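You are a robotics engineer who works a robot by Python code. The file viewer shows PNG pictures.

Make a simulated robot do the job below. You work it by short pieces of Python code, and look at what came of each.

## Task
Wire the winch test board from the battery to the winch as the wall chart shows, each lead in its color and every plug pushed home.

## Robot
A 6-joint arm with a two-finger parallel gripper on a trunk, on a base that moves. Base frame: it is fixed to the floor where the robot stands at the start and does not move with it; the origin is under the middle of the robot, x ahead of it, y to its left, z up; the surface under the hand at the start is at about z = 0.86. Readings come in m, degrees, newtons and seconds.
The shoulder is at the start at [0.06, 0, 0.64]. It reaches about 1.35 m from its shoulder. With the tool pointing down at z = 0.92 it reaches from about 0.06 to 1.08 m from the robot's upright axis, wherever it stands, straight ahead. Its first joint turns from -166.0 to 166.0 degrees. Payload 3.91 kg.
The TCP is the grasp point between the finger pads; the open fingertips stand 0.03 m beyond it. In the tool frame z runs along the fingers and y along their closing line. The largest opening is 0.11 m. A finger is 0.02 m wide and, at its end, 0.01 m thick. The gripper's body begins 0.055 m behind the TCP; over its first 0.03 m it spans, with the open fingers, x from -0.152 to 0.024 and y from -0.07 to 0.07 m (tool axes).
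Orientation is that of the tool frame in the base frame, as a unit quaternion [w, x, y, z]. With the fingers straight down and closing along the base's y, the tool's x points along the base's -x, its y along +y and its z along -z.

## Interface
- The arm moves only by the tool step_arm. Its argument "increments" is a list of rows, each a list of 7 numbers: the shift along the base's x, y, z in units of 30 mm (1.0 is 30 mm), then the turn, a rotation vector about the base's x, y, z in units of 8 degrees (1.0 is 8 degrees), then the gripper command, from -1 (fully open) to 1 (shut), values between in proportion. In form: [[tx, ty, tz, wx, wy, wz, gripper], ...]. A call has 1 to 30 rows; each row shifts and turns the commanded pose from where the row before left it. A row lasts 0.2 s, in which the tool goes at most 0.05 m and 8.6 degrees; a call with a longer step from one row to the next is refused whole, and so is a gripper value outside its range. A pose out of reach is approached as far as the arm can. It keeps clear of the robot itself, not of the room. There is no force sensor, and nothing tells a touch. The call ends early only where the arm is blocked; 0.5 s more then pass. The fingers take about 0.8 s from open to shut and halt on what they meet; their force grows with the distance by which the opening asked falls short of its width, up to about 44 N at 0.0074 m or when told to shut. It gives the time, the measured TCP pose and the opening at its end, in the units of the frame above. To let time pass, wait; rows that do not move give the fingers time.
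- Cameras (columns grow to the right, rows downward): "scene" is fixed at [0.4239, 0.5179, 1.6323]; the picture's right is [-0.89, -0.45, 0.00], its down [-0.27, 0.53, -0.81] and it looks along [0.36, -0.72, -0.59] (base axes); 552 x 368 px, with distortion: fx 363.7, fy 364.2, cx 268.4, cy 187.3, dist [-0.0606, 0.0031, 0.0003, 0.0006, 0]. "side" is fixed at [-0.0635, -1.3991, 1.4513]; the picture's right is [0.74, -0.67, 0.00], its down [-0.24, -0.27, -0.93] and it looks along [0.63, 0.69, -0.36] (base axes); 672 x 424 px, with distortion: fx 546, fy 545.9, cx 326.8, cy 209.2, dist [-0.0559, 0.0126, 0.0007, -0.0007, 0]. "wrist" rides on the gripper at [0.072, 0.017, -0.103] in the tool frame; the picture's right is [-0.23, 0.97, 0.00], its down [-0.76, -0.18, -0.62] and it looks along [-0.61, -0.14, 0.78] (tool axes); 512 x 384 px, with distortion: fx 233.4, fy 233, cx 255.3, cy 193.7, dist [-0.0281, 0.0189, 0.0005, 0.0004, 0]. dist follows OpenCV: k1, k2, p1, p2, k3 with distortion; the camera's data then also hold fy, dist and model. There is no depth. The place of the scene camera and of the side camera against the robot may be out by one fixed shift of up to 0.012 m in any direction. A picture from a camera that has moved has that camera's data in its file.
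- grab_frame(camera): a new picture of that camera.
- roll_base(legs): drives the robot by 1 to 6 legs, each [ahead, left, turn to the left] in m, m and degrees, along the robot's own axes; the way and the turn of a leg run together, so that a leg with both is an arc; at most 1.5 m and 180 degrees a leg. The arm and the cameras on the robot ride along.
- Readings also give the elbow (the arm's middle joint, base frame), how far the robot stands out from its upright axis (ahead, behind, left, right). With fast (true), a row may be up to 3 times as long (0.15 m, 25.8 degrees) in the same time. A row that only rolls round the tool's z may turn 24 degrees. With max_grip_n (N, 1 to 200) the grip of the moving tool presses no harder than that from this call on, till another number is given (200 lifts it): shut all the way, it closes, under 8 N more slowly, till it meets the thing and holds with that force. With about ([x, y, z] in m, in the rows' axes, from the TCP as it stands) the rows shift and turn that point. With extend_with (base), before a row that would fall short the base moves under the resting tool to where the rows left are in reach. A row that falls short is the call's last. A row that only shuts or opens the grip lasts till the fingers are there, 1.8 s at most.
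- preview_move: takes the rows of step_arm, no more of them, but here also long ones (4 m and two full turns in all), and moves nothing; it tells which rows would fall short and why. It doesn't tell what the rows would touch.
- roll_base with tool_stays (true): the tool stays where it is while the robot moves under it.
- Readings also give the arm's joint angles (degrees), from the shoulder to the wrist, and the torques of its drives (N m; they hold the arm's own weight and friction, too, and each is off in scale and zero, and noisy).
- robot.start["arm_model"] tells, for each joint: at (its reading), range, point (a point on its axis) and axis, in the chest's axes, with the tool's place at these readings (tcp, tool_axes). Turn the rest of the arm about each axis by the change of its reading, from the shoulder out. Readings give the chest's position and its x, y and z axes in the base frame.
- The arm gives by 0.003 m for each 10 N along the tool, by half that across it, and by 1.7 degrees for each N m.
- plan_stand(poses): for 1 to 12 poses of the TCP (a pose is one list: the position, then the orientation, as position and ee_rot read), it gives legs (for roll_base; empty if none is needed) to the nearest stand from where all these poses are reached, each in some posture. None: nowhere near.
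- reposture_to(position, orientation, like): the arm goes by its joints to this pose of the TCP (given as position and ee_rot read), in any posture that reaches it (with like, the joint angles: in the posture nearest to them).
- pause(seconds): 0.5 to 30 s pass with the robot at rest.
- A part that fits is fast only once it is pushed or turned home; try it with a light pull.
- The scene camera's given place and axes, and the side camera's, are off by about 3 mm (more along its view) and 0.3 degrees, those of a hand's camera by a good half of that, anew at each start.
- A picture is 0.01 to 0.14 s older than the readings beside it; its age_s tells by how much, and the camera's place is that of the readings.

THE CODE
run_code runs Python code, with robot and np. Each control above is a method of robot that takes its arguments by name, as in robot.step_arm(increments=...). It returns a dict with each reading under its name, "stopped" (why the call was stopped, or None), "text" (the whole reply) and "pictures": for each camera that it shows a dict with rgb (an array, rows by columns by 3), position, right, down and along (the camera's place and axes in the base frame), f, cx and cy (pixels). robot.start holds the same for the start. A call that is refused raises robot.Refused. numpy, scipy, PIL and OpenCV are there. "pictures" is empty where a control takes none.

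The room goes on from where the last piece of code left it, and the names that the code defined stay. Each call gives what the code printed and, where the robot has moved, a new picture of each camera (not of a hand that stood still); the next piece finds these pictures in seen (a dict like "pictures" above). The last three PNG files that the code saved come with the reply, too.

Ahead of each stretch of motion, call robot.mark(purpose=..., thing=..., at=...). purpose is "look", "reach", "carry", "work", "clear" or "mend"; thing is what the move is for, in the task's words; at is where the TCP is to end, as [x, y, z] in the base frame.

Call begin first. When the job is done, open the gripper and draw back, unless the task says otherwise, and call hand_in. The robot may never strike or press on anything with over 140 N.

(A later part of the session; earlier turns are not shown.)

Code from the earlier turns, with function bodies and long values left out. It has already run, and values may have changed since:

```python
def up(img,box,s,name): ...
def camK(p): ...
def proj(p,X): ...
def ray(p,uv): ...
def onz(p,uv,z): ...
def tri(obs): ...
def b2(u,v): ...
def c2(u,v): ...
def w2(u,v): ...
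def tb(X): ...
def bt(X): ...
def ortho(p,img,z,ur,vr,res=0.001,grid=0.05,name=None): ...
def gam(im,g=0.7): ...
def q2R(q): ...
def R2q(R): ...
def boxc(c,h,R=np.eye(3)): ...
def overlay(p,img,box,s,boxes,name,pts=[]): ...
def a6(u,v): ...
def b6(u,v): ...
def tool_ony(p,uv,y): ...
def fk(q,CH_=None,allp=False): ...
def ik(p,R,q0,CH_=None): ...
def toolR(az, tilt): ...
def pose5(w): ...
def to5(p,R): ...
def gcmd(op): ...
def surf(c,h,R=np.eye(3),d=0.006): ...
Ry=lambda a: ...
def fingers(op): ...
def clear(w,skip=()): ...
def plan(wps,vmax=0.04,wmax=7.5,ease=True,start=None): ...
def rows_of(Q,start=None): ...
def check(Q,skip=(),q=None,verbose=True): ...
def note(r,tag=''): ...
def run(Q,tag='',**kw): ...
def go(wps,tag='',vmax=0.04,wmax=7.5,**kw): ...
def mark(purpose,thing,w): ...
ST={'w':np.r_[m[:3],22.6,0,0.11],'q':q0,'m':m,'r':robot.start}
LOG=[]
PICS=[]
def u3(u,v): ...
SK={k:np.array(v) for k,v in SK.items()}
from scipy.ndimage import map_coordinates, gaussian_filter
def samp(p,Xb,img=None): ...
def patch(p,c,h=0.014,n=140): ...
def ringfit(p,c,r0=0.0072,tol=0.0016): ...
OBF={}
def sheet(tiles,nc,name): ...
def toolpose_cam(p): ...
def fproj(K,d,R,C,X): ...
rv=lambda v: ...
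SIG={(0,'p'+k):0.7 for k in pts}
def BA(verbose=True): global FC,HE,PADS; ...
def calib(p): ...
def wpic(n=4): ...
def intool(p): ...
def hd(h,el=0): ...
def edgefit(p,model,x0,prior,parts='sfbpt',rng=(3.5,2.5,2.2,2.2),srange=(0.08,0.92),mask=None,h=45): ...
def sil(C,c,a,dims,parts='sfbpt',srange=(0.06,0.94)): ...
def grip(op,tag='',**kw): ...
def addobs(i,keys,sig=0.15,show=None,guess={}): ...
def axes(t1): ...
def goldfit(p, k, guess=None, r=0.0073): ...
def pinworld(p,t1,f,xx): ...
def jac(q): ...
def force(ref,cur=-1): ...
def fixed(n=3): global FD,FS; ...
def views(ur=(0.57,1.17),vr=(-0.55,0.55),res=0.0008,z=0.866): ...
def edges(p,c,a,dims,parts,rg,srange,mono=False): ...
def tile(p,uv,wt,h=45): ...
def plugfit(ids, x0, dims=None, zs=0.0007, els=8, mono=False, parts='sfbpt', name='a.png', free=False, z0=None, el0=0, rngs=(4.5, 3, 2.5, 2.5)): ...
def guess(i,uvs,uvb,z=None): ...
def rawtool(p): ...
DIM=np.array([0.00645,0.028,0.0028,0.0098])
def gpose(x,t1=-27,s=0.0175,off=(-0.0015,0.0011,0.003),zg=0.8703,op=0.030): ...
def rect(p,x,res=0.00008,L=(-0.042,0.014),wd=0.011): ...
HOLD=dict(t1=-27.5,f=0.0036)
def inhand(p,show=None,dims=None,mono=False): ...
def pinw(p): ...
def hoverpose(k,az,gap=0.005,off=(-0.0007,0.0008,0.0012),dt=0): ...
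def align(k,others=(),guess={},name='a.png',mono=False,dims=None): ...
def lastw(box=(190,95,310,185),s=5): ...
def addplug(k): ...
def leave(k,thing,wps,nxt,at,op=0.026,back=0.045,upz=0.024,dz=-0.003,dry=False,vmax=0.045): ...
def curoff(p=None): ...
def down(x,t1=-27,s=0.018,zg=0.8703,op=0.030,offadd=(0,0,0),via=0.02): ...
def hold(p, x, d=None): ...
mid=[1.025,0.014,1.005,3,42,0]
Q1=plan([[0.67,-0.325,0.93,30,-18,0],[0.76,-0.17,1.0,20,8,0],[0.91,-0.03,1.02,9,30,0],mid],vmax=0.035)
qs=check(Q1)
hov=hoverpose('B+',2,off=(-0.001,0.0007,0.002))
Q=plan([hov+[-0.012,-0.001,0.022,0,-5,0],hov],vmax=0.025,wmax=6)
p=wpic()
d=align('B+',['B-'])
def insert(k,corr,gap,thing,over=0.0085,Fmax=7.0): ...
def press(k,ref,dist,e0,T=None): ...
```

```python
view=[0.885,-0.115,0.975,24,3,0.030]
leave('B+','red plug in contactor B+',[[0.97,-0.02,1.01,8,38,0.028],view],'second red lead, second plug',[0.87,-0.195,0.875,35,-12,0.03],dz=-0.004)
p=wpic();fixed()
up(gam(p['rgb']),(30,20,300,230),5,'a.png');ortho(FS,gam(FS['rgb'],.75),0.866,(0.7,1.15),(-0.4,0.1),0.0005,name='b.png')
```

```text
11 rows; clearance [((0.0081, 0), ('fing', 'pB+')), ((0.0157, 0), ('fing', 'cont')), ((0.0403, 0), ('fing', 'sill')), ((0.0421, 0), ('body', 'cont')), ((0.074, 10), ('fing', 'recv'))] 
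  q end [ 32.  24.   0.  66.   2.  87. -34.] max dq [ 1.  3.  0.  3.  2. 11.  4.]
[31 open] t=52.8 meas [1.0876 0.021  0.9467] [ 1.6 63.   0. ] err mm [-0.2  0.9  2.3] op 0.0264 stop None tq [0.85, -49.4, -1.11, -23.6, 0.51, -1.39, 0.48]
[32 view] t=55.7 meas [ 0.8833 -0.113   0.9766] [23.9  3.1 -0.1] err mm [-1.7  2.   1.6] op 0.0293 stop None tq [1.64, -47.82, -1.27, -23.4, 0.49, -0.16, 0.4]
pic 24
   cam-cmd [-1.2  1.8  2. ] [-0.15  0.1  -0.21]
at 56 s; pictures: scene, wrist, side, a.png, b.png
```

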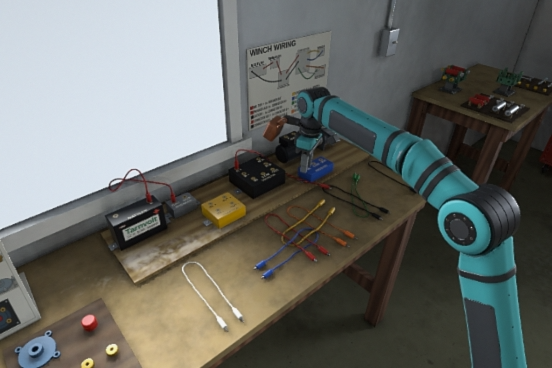

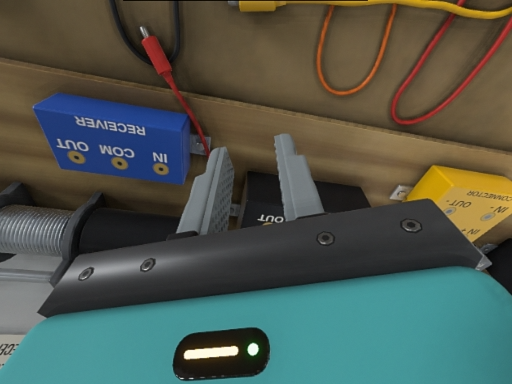

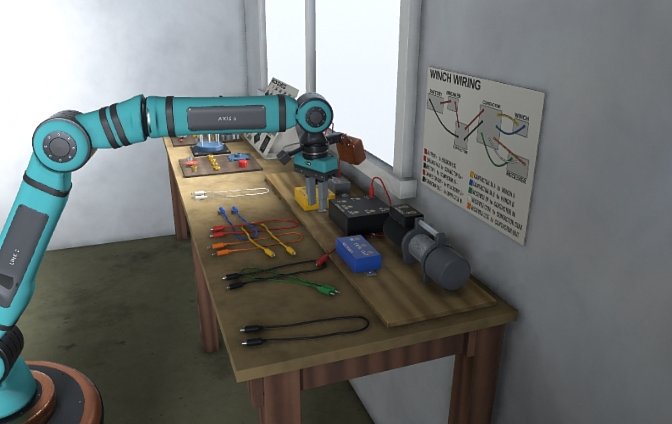

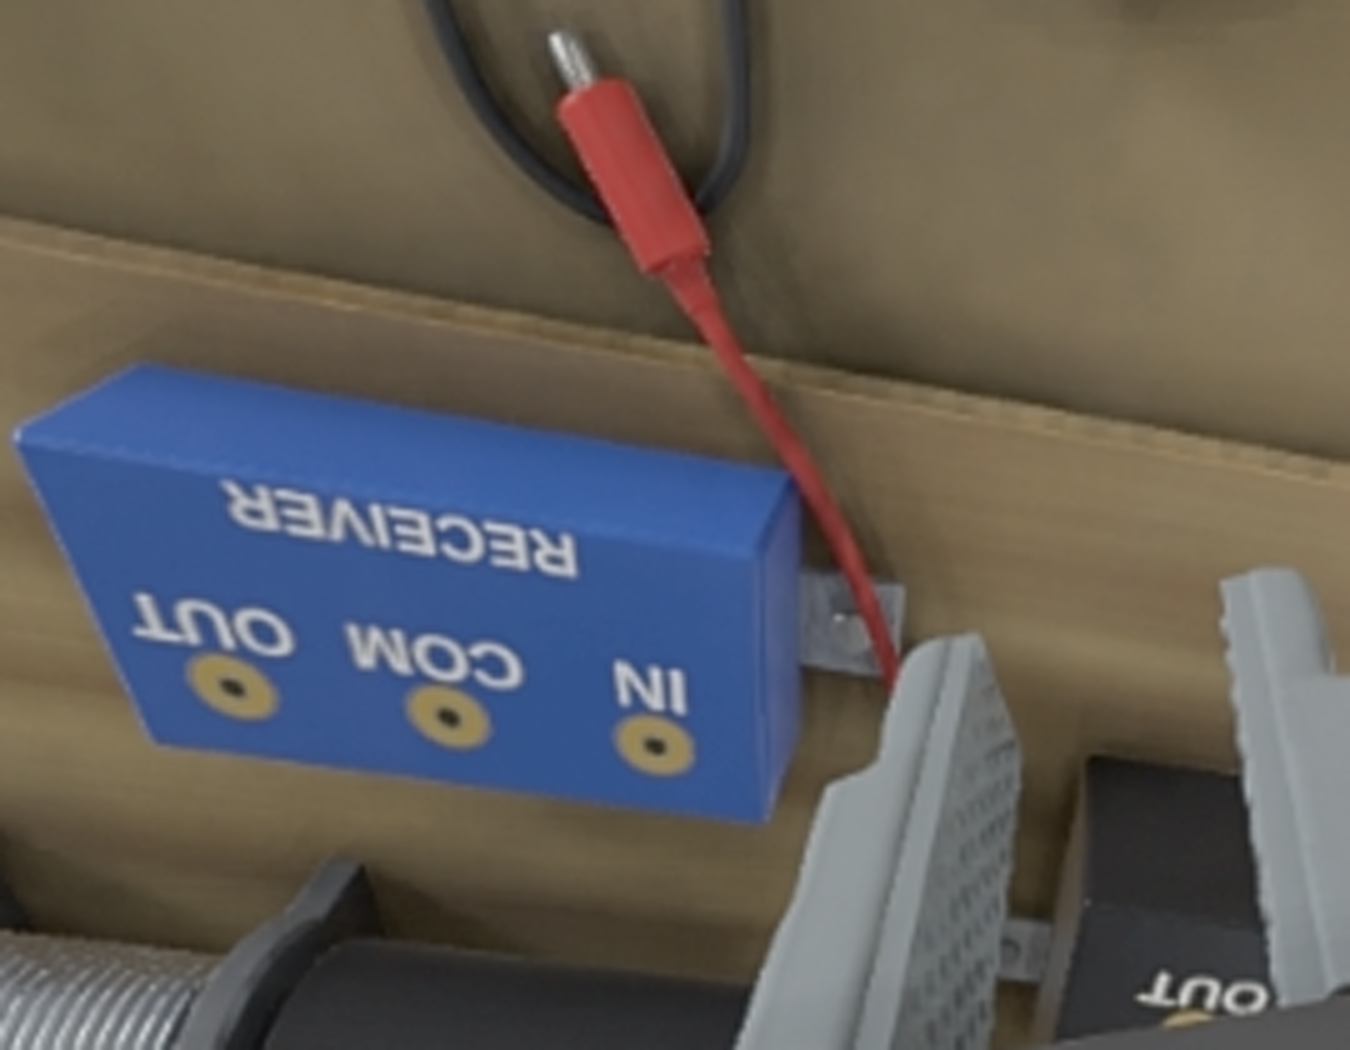

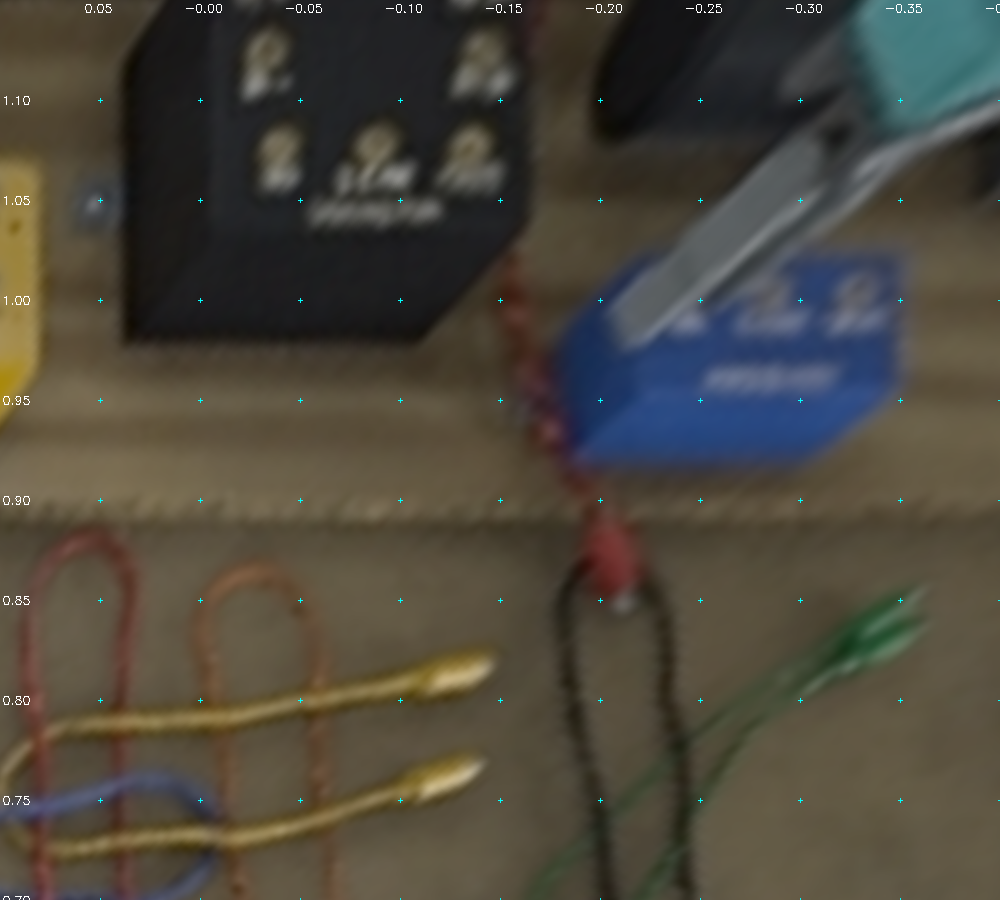

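```python
addobs(24,['rIN','rCOM','rOUT']);BA(False)
def w5(u,v,x0=30,y0=20,s=5): return ((u+.5)/s-.5+x0,(v+.5)/s-.5+y0)
for n,q in dict(tip=(560,32),sh=(593,90),rear=(678,262),cone=(706,315)).items(): print(n,tb(onz(PICS[24],w5(*q),0.866)))
def addfixed():
    ids=[]
    for F in(FS,FD): PICS.append(dict(F,log=-2));ids.append(len(PICS)-1)
    return ids
iS,iD=addfixed()
x0=np.array([0.855,-0.209,0.868,-160,-10])
x,dd=plugfit([24],x0,zs=0.001,els=0.1,el0=-10,z0=0.868,name=None)
x,dd=plugfit([24,iS,iD],x,zs=0.002,els=10,el0=-10,z0=0.868,rngs=(2.5,2.2,2.2))
```

```text
24 rIN d mm [-0.5  0.7  0. ] r 7.45 e 0.09
24 rCOM d mm [-0.5  0.7  0. ] r 7.46 e 0.1
24 rOUT d mm [-0.5  0.7  0. ] r 7.44 e 0.08
tip [ 0.8445 -0.2138  0.866 ]
sh [ 0.8519 -0.2094  0.866 ]
rear [ 0.8769 -0.197   0.866 ]
cone [ 0.8855 -0.1923  0.866 ]
plug [ 0.8524 -0.2097  0.8671] head -148.0 el -10.0 sd [0.6 0.8 1.5 0.4 0.1] dims [ 6.19 27.19  2.66  9.55] d [-0.  -0.  -0.2] res 0.08
plug [ 0.8555 -0.2106  0.8657] head -146.7 el -11.7 sd [0.6 0.5 0.5 0.5 1. ] dims [ 6.34 27.3   2.75  9.75] d [-2.6  0.1 -1.1  0.1 -0.   0.2  0.6 -0.   0.2] res 0.17
at 56 s; pictures: a.png
```

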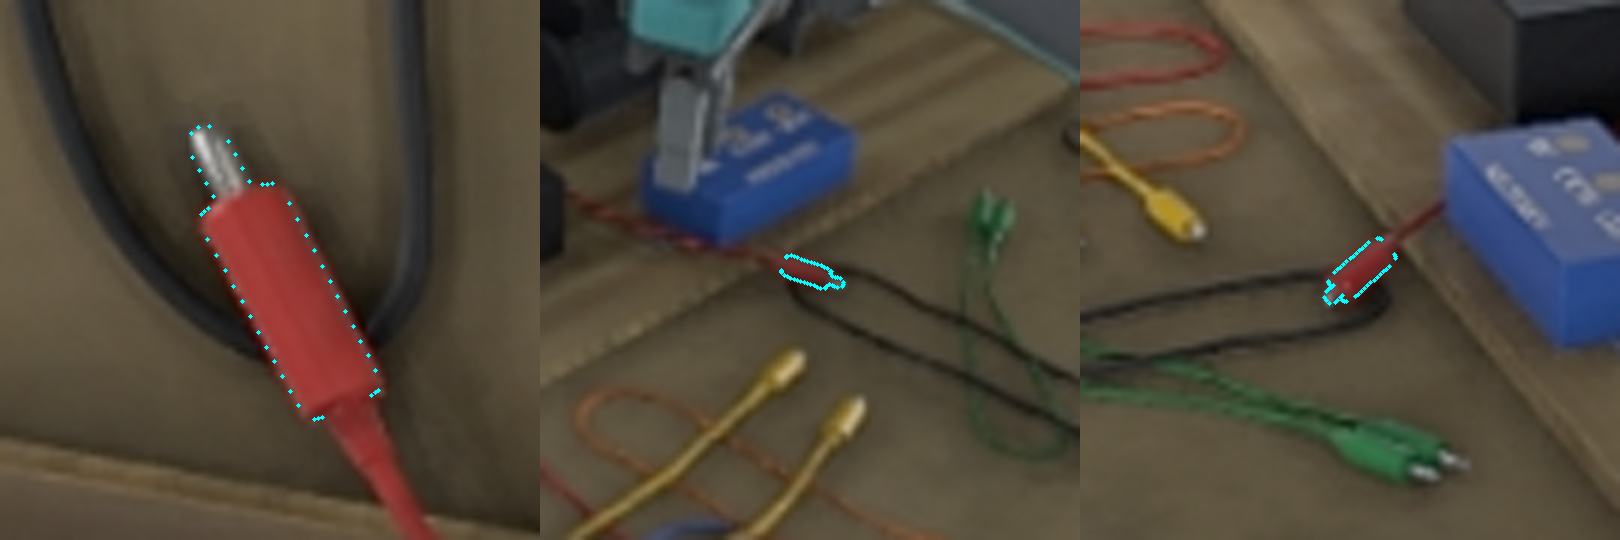

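```python
xw=np.array([0.8528,-0.2098,0.8665,-147,-12])
w=gpose(xw,-12,0.0175,np.array([-0.0013,-0.0005,0.002]),0.8715,0.027);w[3]=28.5;print(w)
print(clear(w+[-0.0013,-0.0005,0.002,0,0,0])[:5])
Q=plan([w+[0,0.012,0.05,-1,6,0],w+[0,0,0.018,0,1,0],w],vmax=0.028,wmax=7);check(Q)
run(Q,'at');p=wpic()
x,dd=plugfit([24,len(PICS)-1],xw,zs=0.0007,els=10,el0=-12,z0=0.8662);hold(p,x,dd[1])
```

```text
[  0.8688  -0.1998   0.8695  28.5    -12.       0.027 ]
[(0.0025, 'brk', 'cont'), (0.0045, 'fing', 'table'), (0.0052, 'fing', 'board'), (0.0102, 'brk', 'winch'), (0.0153, 'fing', 'recv')]
7 rows; clearance [((0.002, 6), ('brk', 'cont')), ((0.0025, 6), ('fing', 'table')), ((0.0039, 6), ('fing', 'board')), ((0.0101, 6), ('brk', 'winch')), ((0.0225, 4), ('fing', 'recv'))] 
  q end [ 36.  29.   0.  70.  -8.  90. -41.] max dq [1. 2. 0. 1. 3. 1. 2.]
[33 at] t=57.6 meas [ 0.8687 -0.1965  0.8702] [ 28.3 -11.7  -0.1] err mm [-0.1  3.3  0.7] op 0.0272 stop None tq [1.59, -51.4, -1.61, -22.17, 0.23, 0.13, 0.51]
pic 27
   cam-cmd [-0.4  3.4  2.1] [-0.28  0.34 -0.12]
plug [ 0.852  -0.2087  0.8663] head -148.7 el -7.9 sd [0.5 1.8 0.7 0.3 0.9] dims [ 6.25 27.46  2.76  9.33] d [ 0.4 -1.4 -0.1 -0.4  1.4  0.2] res 0.1
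hold t1 -19.6 f 2.3 s 20.4 y -1.7 yaw -3.0
at 58 s; pictures: scene, wrist, side, a.png
```

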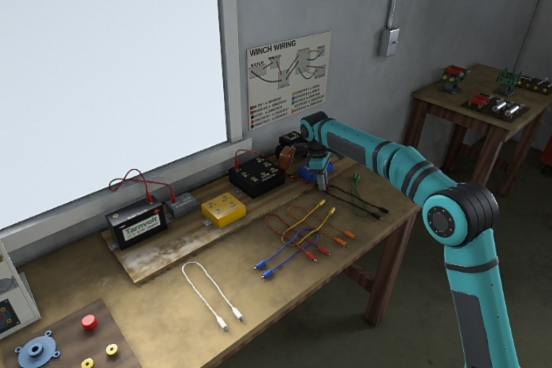

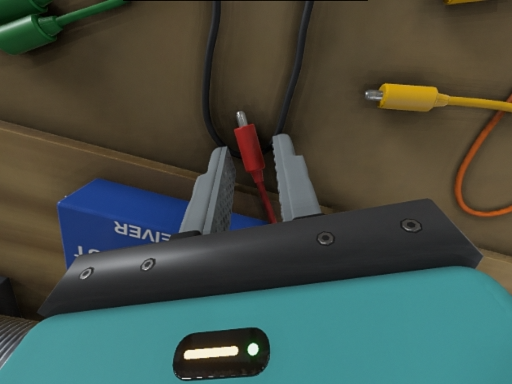

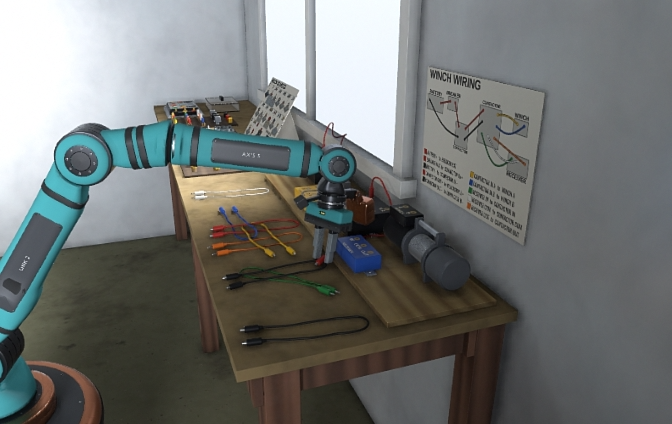

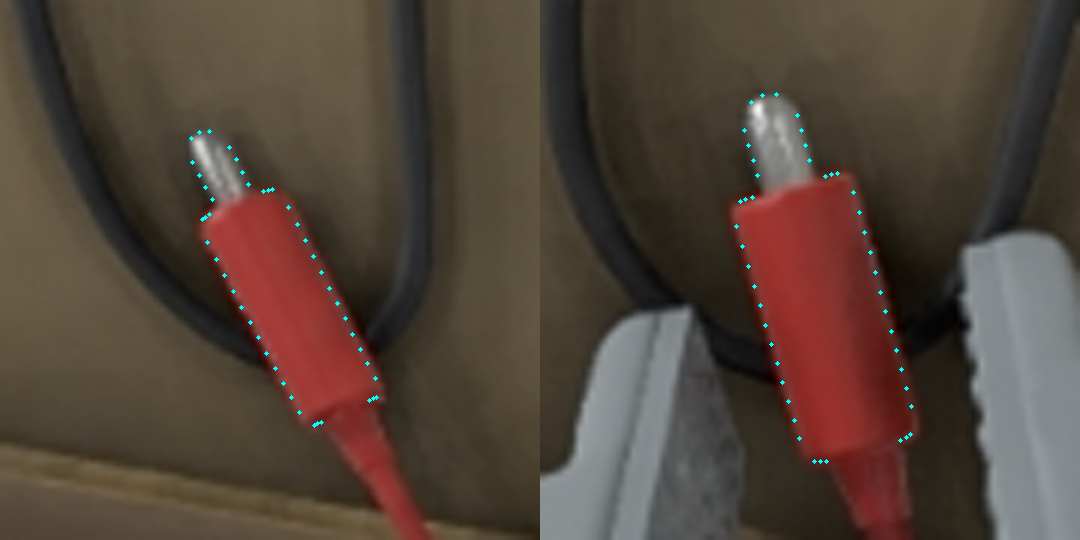

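```python
grip(0,'close');p=wpic()
HOLD.update(t1=-21.3,f=0.0017)
sheet([inhand(p),inhand(PICS[27])],2,'a.png');inhand(p)
for az in(-14,-22,28):
    mid=[0.935,0.138+(0.065*np.sin(np.radians(-az))),1.0,az,44,0]
    Q1=plan([[0.865,-0.195,0.93,26,-8,0],[0.87,-0.08,1.02,(26+az)/2,15,0],mid],vmax=0.035);qs=check(Q1)
    hov=hoverpose('OUT+',az);check(plan([hov,hov-[0,0,0.015,0,0,0]],start=mid),q=qs[-1])
```

```text
[34 close] t=58.2 meas [ 0.8682 -0.1962  0.8703] [ 28.2 -11.7  -0.2] err mm [-0.6  3.6  0.8] op 0.0111 stop None tq [1.65, -49.94, -1.37, -21.23, 0.14, 0.24, 0.46]
pic 28
   cam-cmd [-0.8  2.9  2.1] [-0.32  0.28 -0.23]
in hand s 20.6 y 0.0
in hand s 20.4 y -1.7
in hand s 20.6 y 0.0
15 rows; clearance [((0.0099, 0), ('brk', 'cont')), ((0.0113, 0), ('fing', 'board')), ((0.0123, 0), ('brk', 'winch')), ((0.0178, 0), ('fing', 'table')), ((0.0303, 1), ('fing', 'recv'))] 
  q end [  9.  15.   0.  84. -27.  44.  41.] max dq [3. 3. 0. 4. 6. 7. 8.]
6 rows; clearance [((0.0065, 5), ('fing', 'conn')), ((0.0241, 5), ('cam', 'table')), ((0.0244, 5), ('body', 'conn')), ((0.0348, 5), ('cam', 'board')), ((0.0771, 3), ('cam', 'conn'))] 
  q end [ 10.  19.   0.  94. -89.  25.  99.] max dq [ 0.  1.  0.  3. 19.  6. 18.]
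15 rows; clearance [((0.0105, 0), ('brk', 'cont')), ((0.0115, 0), ('fing', 'board')), ((0.0125, 0), ('brk', 'winch')), ((0.0183, 0), ('fing', 'table')), ((0.0306, 1), ('fing', 'recv'))] 
  q end [  7.  16.   0.  82. -34.  50.  52.] max dq [3. 3. 0. 4. 6. 7. 9.]
6 rows; clearance [((0.0065, 5), ('fing', 'conn')), ((0.0241, 5), ('cam', 'table')), ((0.0244, 5), ('body', 'conn')), ((0.0266, 5), ('cam', 'board')), ((0.0679, 3), ('cam', 'conn'))] 
  q end [  8.  20.   0.  92. -85.  34.  99.] max dq [ 0.  1.  0.  2. 15.  4. 14.]
14 rows; clearance [((0.01, 0), ('brk', 'cont')), ((0.0111, 0), ('fing', 'board')), ((0.0113, 0), ('brk', 'winch')), ((0.0174, 0), ('fing', 'table')), ((0.0303, 1), ('fing', 'recv'))] 
  q end [ 22.  14.   0.  85.  27.  44. -41.] max dq [2. 2. 0. 4. 3. 6. 1.]
6 rows; clearance [((0.0065, 5), ('fing', 'conn')), ((0.0194, 5), ('body', 'cont')), ((0.0241, 5), ('cam', 'table')), ((0.0255, 5), ('body', 'conn')), ((0.0755, 3), ('fing', 'cont'))] 
  q end [ 22.  19.   0.  94.  89.  25. -99.] max dq [ 0.  1.  0.  2. 19.  6. 18.]
at 58 s; pictures: scene, wrist, side, a.png
```

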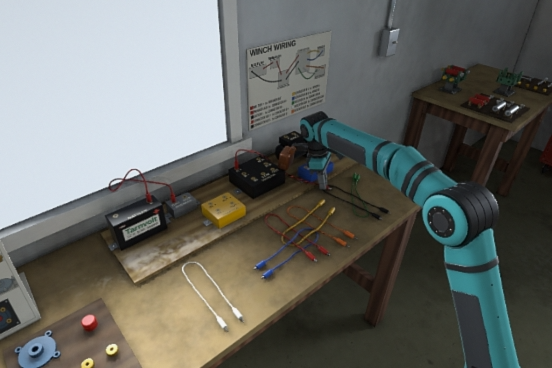

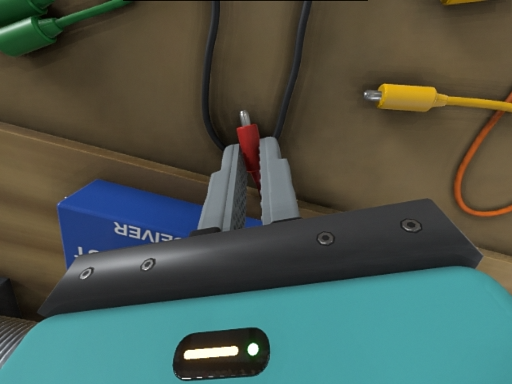

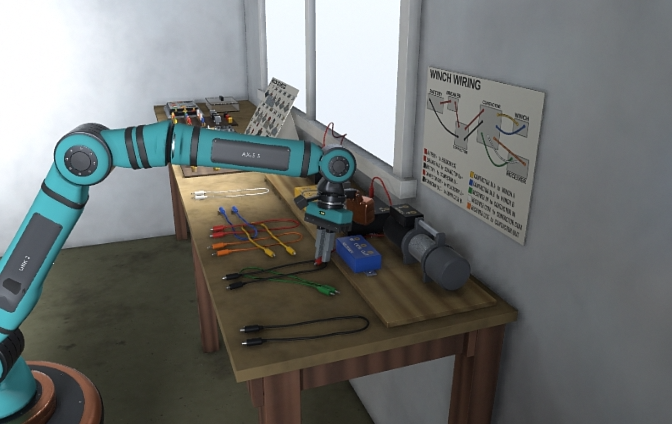

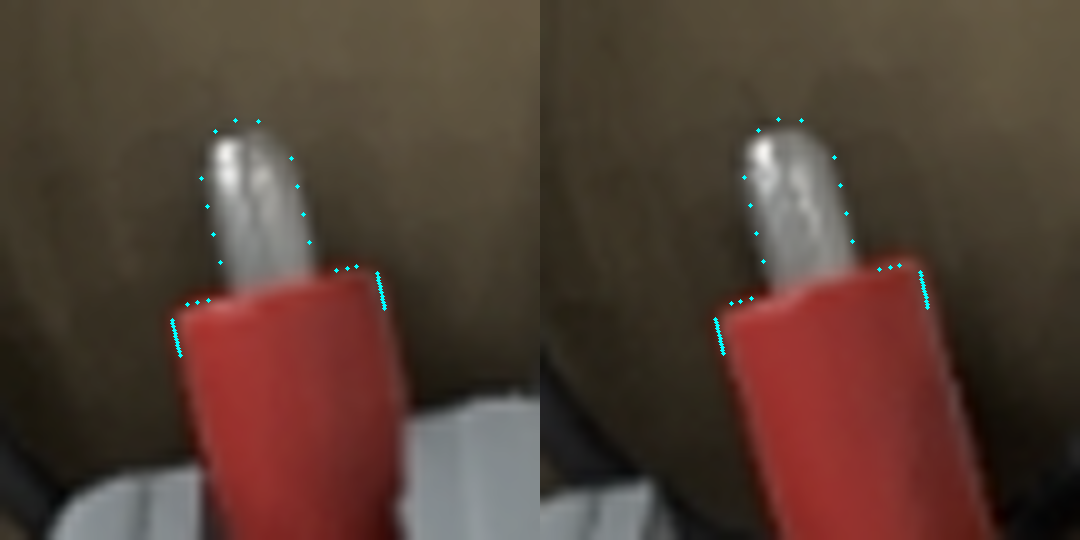

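```python
az=26
mid=[0.94,0.112,1.0,az,44,0]
Q1=plan([[0.862,-0.197,0.93,28,-8,0],[0.865,-0.07,1.03,27,15,0],mid],vmax=0.035);qs=check(Q1)
mark('carry','red lead plug to connector OUT+',hoverpose('OUT+',az)-[0,0,0.015,0,0,0])
run(Q1,'midOUT+');p=wpic();fixed()
up(gam(p['rgb']),(60,0,440,230),4,'a.png');up(gam(FD['rgb']),(270,110,450,290),5,'b.png')
```

```text
14 rows; clearance [((0.0102, 0), ('brk', 'cont')), ((0.0121, 0), ('fing', 'board')), ((0.0134, 0), ('brk', 'winch')), ((0.018, 0), ('fing', 'table')), ((0.0328, 1), ('fing', 'recv'))] 
  q end [ 21.  15.   0.  84.  25.  43. -37.] max dq [2. 2. 0. 4. 3. 6. 1.]
[35 midOUT+] t=61.4 meas [0.9405 0.1122 1.0033] [25.8 43.9 -0.1] err mm [0.5 0.2 3.3] op 0.0116 stop None tq [1.72, -39.34, -1.01, -23.97, 0.85, -0.89, 0.49]
pic 29
   cam-cmd [-0.7  0.1  3. ] [-0.19 -0.11 -0.05]
at 62 s; pictures: scene, wrist, side, a.png, b.png
```

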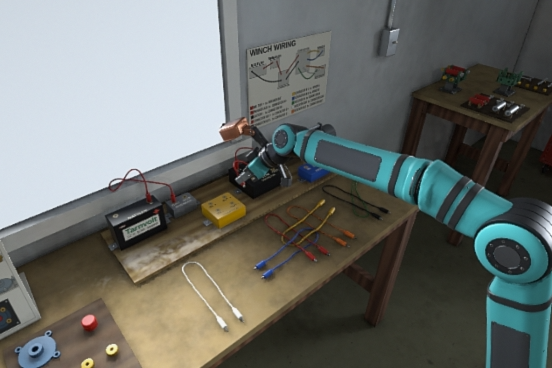

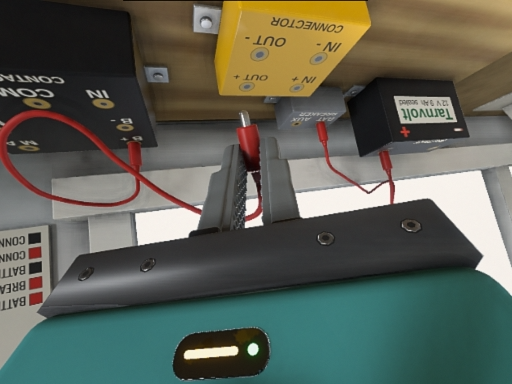

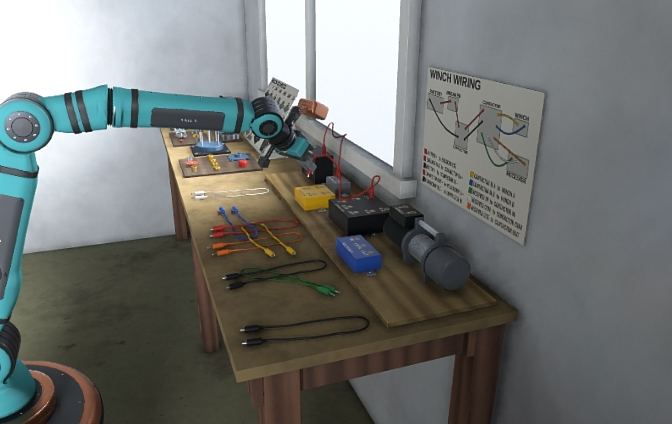

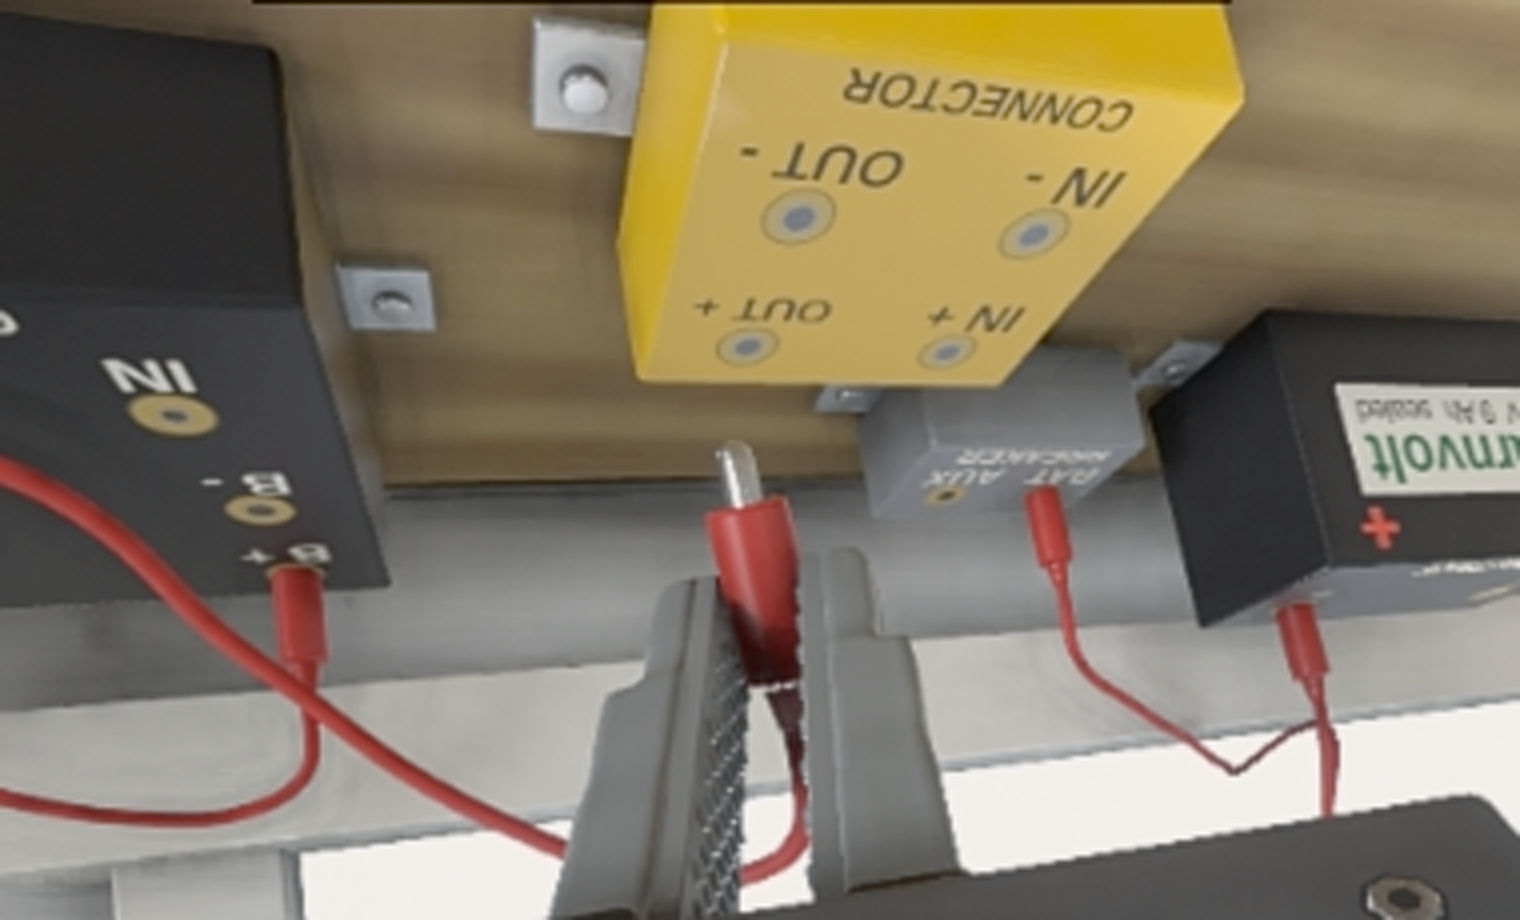

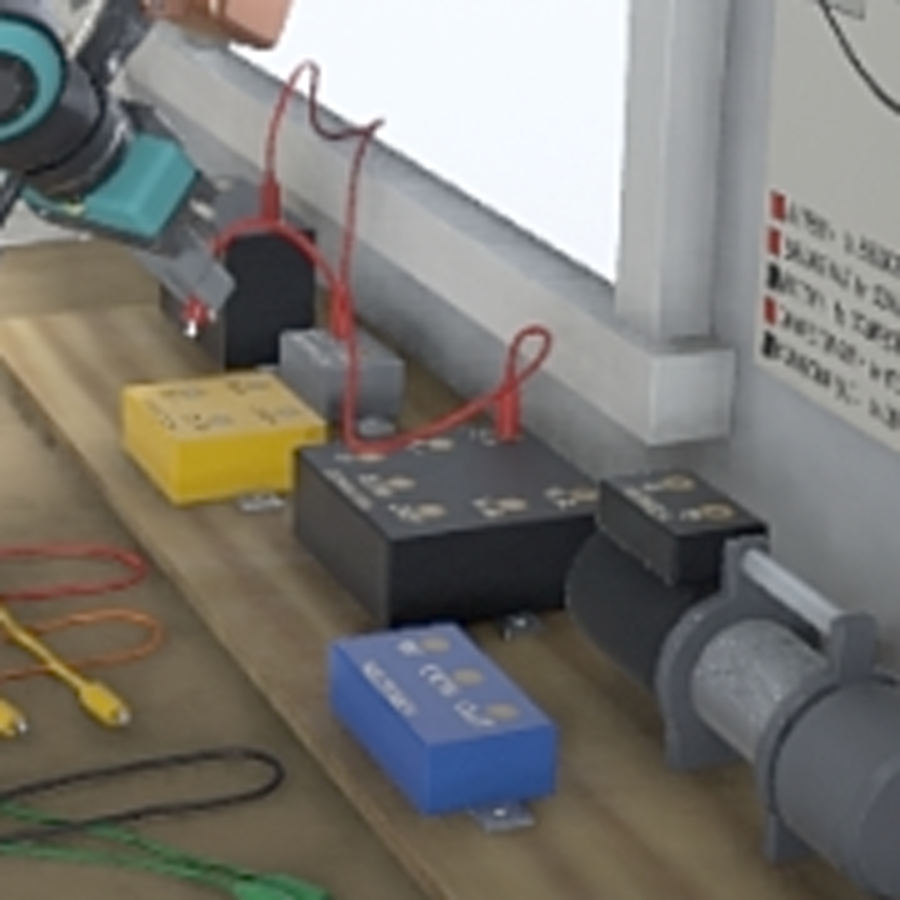

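```python
addobs(29,['OUT+','OUT-','IN+','IN-','cIN','B-'],show='b.png');BA(False);print(SK['OUT+'],HE)
inhand(PICS[29])
for az in(36,44):
    hov=hoverpose('OUT+',az,off=(-0.0007,0.0005,0.002));print(hov)
    Q=plan([hov+np.r_[-0.014*hd(az)+[0,0,0.024],-2,-5,0],hov,hov-[0,0,0.015,0,0,0]],vmax=0.025,wmax=6);check(Q)
```

```text
29 OUT+ d mm [-0.1 -0.4  0. ] r 7.86 e 0.13
29 OUT- d mm [-0.2 -0.3  0. ] r 7.86 e 0.07
29 IN+ d mm [-0.4 -0.8  0. ] r 7.97 e 0.08
29 IN- d mm [-0.2 -0.5  0. ] r 7.91 e 0.09
29 cIN d mm [-0.4 -0.1  0. ] r 7.39 e 0.06
29 B- d mm [-0.3 -0.3  0. ] r 7.51 e 0.07
[1.0002 0.1381 0.9115] [ 0.4661  1.5319 -0.2112 -0.4022  0.0306  0.0755]
in hand s 20.2 y 0.1
[ 0.9995  0.1365  0.9445 36.     68.7     0.    ]
7 rows; clearance [((0.0053, 6), ('fing', 'conn')), ((0.0093, 6), ('body', 'cont')), ((0.0229, 6), ('cam', 'table')), ((0.0239, 6), ('cam', 'board')), ((0.0577, 4), ('body', 'conn'))] 
  q end [ 23.  20.   0.  92.  85.  34. -99.] max dq [ 1.  2.  0.  2. 14.  3. 15.]
[ 0.9997  0.1364  0.9445 44.     68.7     0.    ]
8 rows; clearance [((0.0053, 7), ('fing', 'conn')), ((0.0092, 7), ('body', 'cont')), ((0.0181, 7), ('cam', 'board')), ((0.0229, 7), ('cam', 'table')), ((0.0526, 5), ('neck', 'cont'))] 
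  q end [ 25.  22.   0.  90.  82.  43. -99.] max dq [ 1.  2.  0.  1. 10.  1. 11.]
at 62 s; pictures: b.png
```

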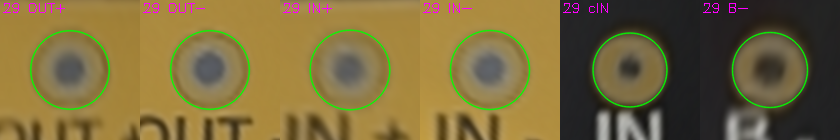

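```python
def texfit(p,k,src,ur=(-0.022,0.012),vr=(-0.018,0.018)):
    # shift (px) that lays the box top, as seen in picture src, onto picture p
    K,d,R,C=camK(p);a,b=np.meshgrid(np.arange(*ur,0.0003),np.arange(*vr,0.0003),indexing='ij')
    X=SK[k]+np.stack([a,b,0*a],-1);tex=samp(PICS[src],X).reshape(-1,3);uv=fproj(K,d,R,C,bt(X.reshape(-1,3)));c0=fproj(K,d,R,C,bt(SK[k]))[0]
    x0,y0=np.floor(uv.min(0)).astype(int)-6;x1,y1=np.ceil(uv.max(0)).astype(int)+6;S_=4
    acc=np.zeros(((y1-y0)*S_,(x1-x0)*S_,4));ij=np.round((uv-[x0,y0])*S_).astype(int);np.add.at(acc,(ij[:,1],ij[:,0]),np.c_[tex,np.ones(len(tex))])
    acc=gaussian_filter(acc,(0.6*S_,0.6*S_,0));m=acc[...,3]>0.55*np.median(acc[ij[:,1],ij[:,0],3]);T=acc[m][:,:3]/acc[m][:,3:];yy,xx=np.nonzero(m);xx=xx/S_+x0;yy=yy/S_+y0
    im=p['rgb'].astype(float);A0=np.c_[np.ones(len(xx)),xx-xx.mean(),yy-yy.mean()];Pj=np.linalg.pinv(A0);T=T-A0@(Pj@T)
    def sc(s):
        I=np.stack([map_coordinates(im[...,c],[yy+s[1],xx+s[0]],order=1) for c in range(3)],-1);I=I-A0@(Pj@I);return (I*T).sum()/np.sqrt((I*I).sum()*(T*T).sum())
    g=[(sc((dx,dy)),dx,dy) for dx in np.arange(-5,5.1,0.5) for dy in np.arange(-3,3.1,0.5)];_,dx,dy=max(g)
    g=[(sc((dx+i,dy+j)),dx+i,dy+j) for i in np.arange(-.5,.51,0.1) for j in np.arange(-.5,.51,0.1)];s,dx,dy=max(g);print('  texfit',k,'corr %.2f'%s)
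    return c0+[dx,dy],np.array([dx,dy])
def align(k,others=(),guess={},name='a.png',mono=False,dims=None,src=None):
    i=len(PICS)-1;p=PICS[i];t=inhand(p,mono=mono,dims=dims)
    for kk in(k,)+tuple(others):
        uv,dd=goldfit(p,kk,guess.get(kk)) if src is None else texfit(p,kk,src);print(kk,uv.round(1),dd.round(1));OBF[(i,kk)]=uv;SIG[(i,kk)]=0.3
    BA(False);c,a=pinw(p);d=c+a*DIM[3]-SK[k];az=ST['w'][3]
    print('socket',SK[k],'tip-socket mm',(d*1e3).round(1),'fwd %.1f left %.1f'%(d@hd(az)*1e3,d@hd(az+90)*1e3),'axis',a.round(3))
    overlay(p,gam(p['rgb']),(160,75,330,165),7,[],name,[bt(SK[kk]) for kk in(k,)+tuple(others)]+[bt(c),bt(c+a*DIM[3]),bt(c+a*(c[2]-SK[k][2]))])
    return d
az=40
hov=hoverpose('OUT+',az,off=(-0.0007,0.0005,0.002))
Q=plan([hov+np.r_[-0.014*hd(az)+[0,0,0.024],-2,-5,0],hov],vmax=0.025,wmax=5.5);check(Q)
run(Q,'hovOUT+');p=wpic();fixed()
d=align('OUT+',['OUT-'],src=29)
up(gam(FD['rgb']),(270,130,430,270),6,'b.png')
```

```text
7 rows; clearance [((0.0203, 6), ('fing', 'conn')), ((0.0242, 6), ('body', 'cont')), ((0.0347, 6), ('cam', 'board')), ((0.0379, 6), ('cam', 'table')), ((0.0674, 4), ('fing', 'cont'))] 
  q end [ 24.  21.   0.  90.  81.  39. -97.] max dq [ 1.  1.  0.  1. 11.  2. 12.]
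[36 hovOUT+] t=63.6 meas [0.9978 0.1371 0.9466] [39.9 68.5  0.1] err mm [-1.8  0.7  2.2] op 0.0116 stop None tq [1.12, -44.37, -1.02, -23.83, 1.31, -0.02, 0.38]
pic 30
   cam-cmd [-0.8  0.6  2.8] [-0.21 -0.13 -0.  ]
in hand s 20.0 y -0.1
  texfit OUT+ corr 0.56
OUT+ [241.7 100.4] [1.9 1.3]
  texfit OUT- corr 0.82
OUT- [289.9  81.2] [2.3 1.9]
socket [0.9997 0.1381 0.9118] tip-socket mm [ 0.7 -0.6  5. ] fwd 0.1 left -0.9 axis [-0.002 -0.002 -1.   ]
at 64 s; pictures: scene, wrist, side, a.png, b.png
```

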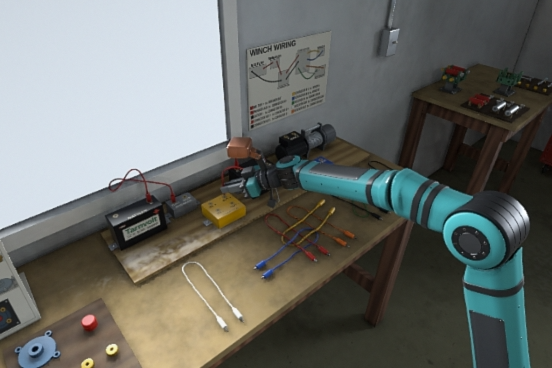

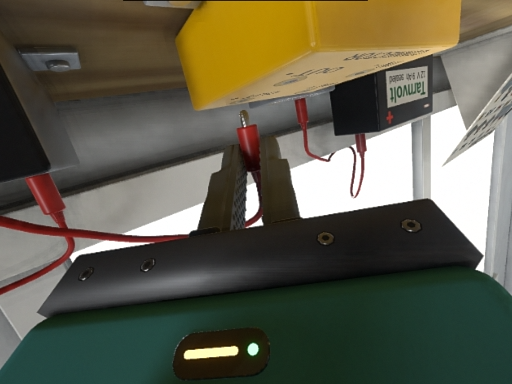

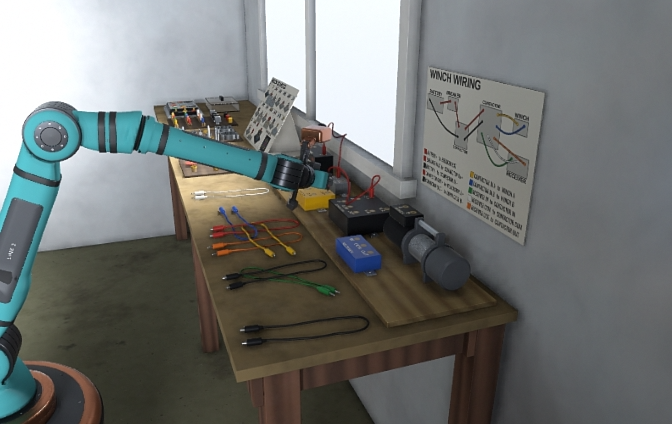

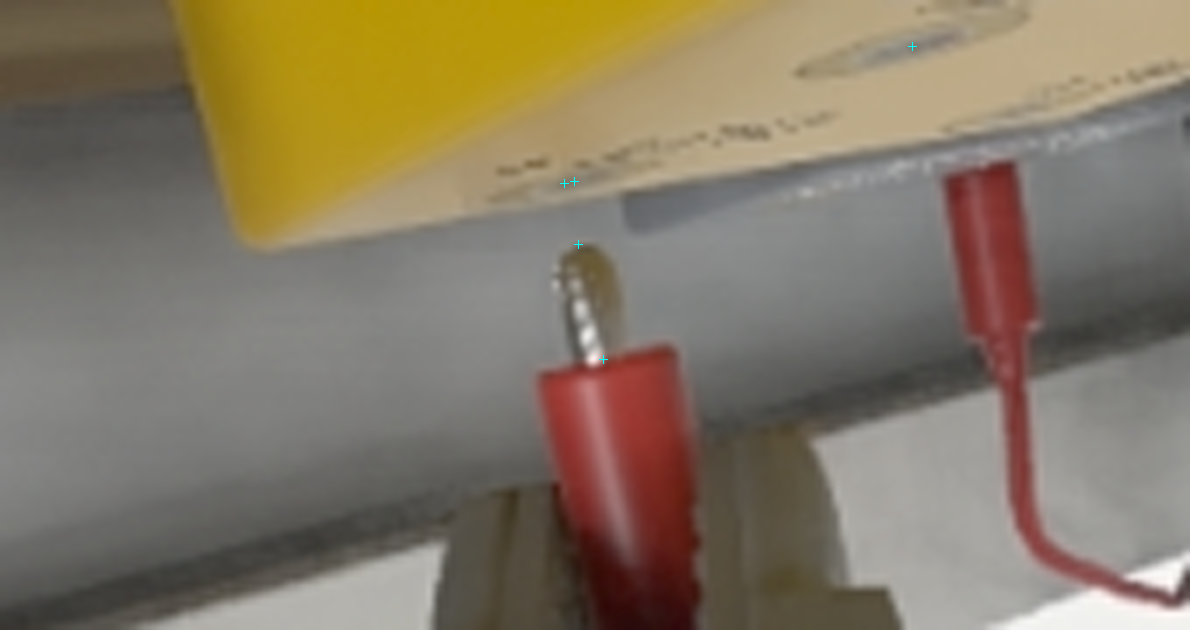

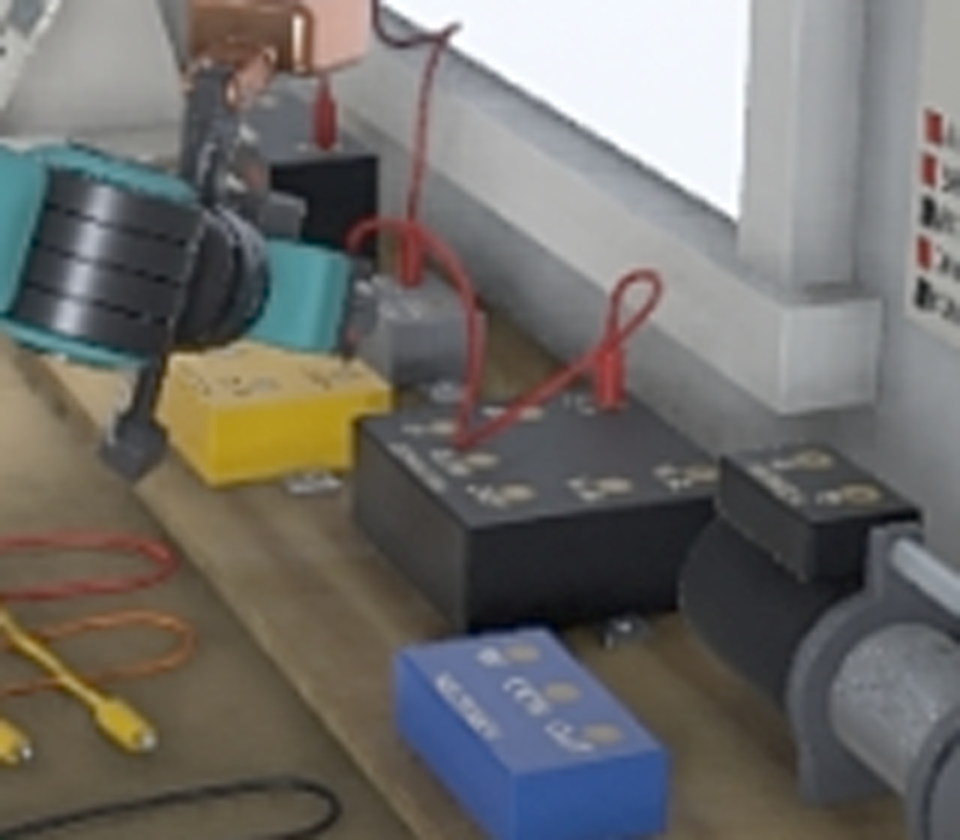

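```python
insert('OUT+',(-0.0004,-0.0001),d[2],'red plug into connector OUT+')
```

```text
[37 enter OUT+] t=64.5 meas [0.9983 0.1379 0.9395] [39.7 68.8  0.1] err mm [-0.8  1.6  5.1] op 0.0116 stop None tq [0.66, -40.17, -1.21, -20.47, 0.5, -0.1, 0.45]
   F [ 0.6 -0.3  4.8] dz 2.2
[38 press OUT+] t=65.4 meas [0.9989 0.1375 0.9322] [39.6 69.6 -0.2] err mm [-0.3  1.2 11.1] op 0.0116 stop None tq [0.83, -26.99, -0.66, -8.91, -1.53, -0.29, 0.51]
   F [ 4.6  0.3 20. ]
   shoulder gap by pose 0.3 mm
[39 pull OUT+] t=66.2 meas [0.9992 0.1374 0.933 ] [39.4 68.4 -0. ] err mm [-0.   1.1  0.8] op 0.0116 stop None tq [-1.52, -48.98, -1.52, -25.64, 2.11, 0.56, 0.31]
   F [ 1.9 -2.4 -4.1] rose 0.8 mm
at 66 s; pictures: scene, wrist, side, a.png
```

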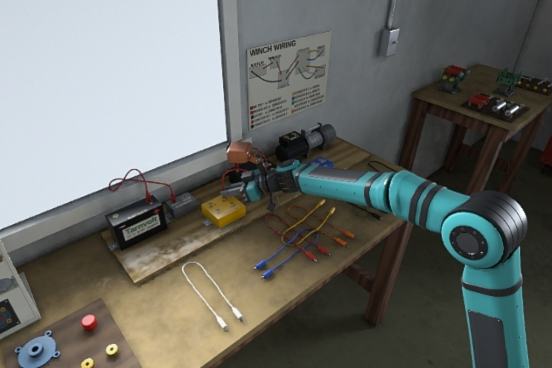

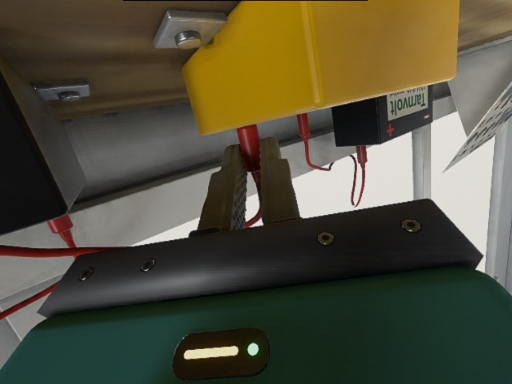

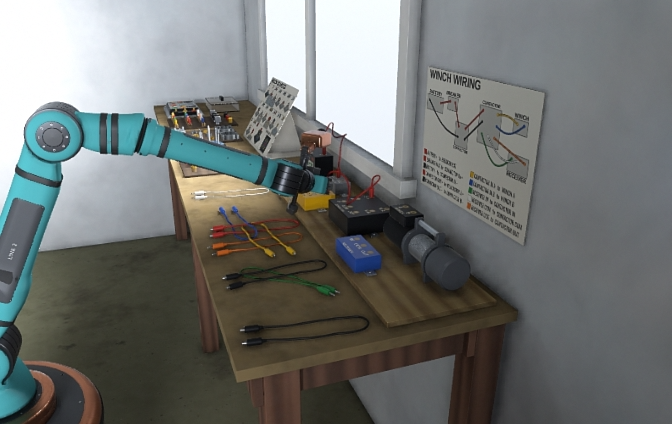

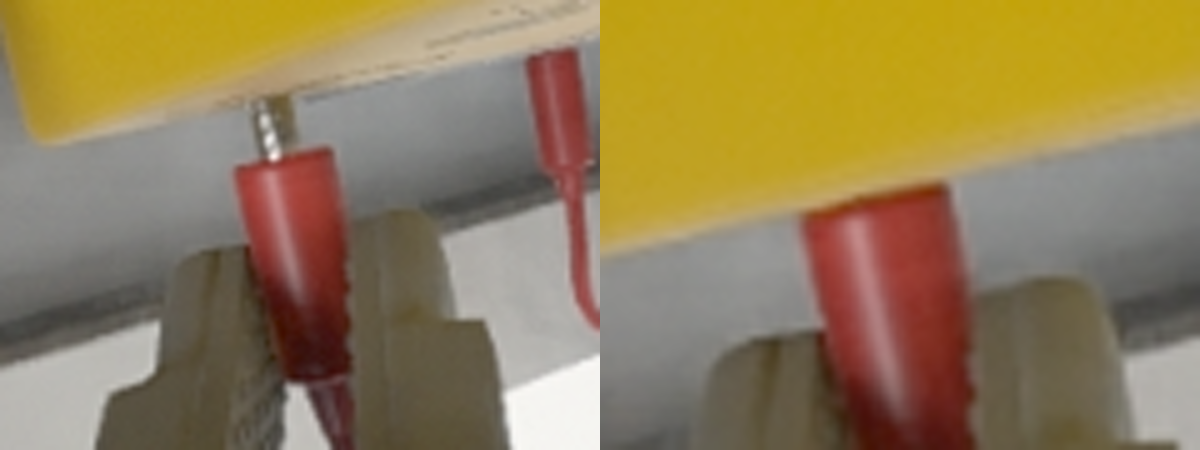

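```python
view=[0.733,0.2,0.935,-88,-10,0.030]
leave('OUT+','red plug in connector OUT+',[[0.89,0.09,1.0,24,42,0.028],[0.79,0.15,1.0,-30,10,0.03],view],'blue lead, first plug',[0.733,0.203,0.87,-88,-27,0.03],dz=-0.003)
p=wpic();fixed()
up(gam(p['rgb']),(130,20,400,230),4,'a.png');up(gam(FD['rgb']),(290,140,430,260),6,'b.png');up(gam(FS['rgb']),(180,120,330,240),6,'c.png')
```

```text
24 rows; clearance [((0.0086, 0), ('fing', 'pOUT+')), ((0.0139, 0), ('fing', 'conn')), ((0.0197, 0), ('body', 'cont')), ((0.0328, 0), ('cam', 'table')), ((0.0419, 1), ('fing', 'cont'))] 
  q end [11. 10.  0. 91. 10. 78. 97.] max dq [ 2.  3.  0.  2. 14.  5. 15.]
[40 open] t=66.9 meas [0.9997 0.1387 0.9315] [39.4 68.7  0.2] err mm [0.6 2.4 2.4] op 0.0266 stop None tq [0.41, -43.43, -1.1, -22.74, 1.21, 0.38, 0.54]
[41 view] t=72.1 meas [0.7308 0.2018 0.9384] [-88.2 -10.   -0.5] err mm [-2.2  1.8  3.4] op 0.0293 stop None tq [1.35, -34.32, -1.29, -23.11, 0.45, -0.03, 0.47]
pic 31
   cam-cmd [-1.6  2.   3.2] [-0.2  -0.03 -0.48]
at 72 s; pictures: scene, wrist, side, a.png, b.png, c.png
```

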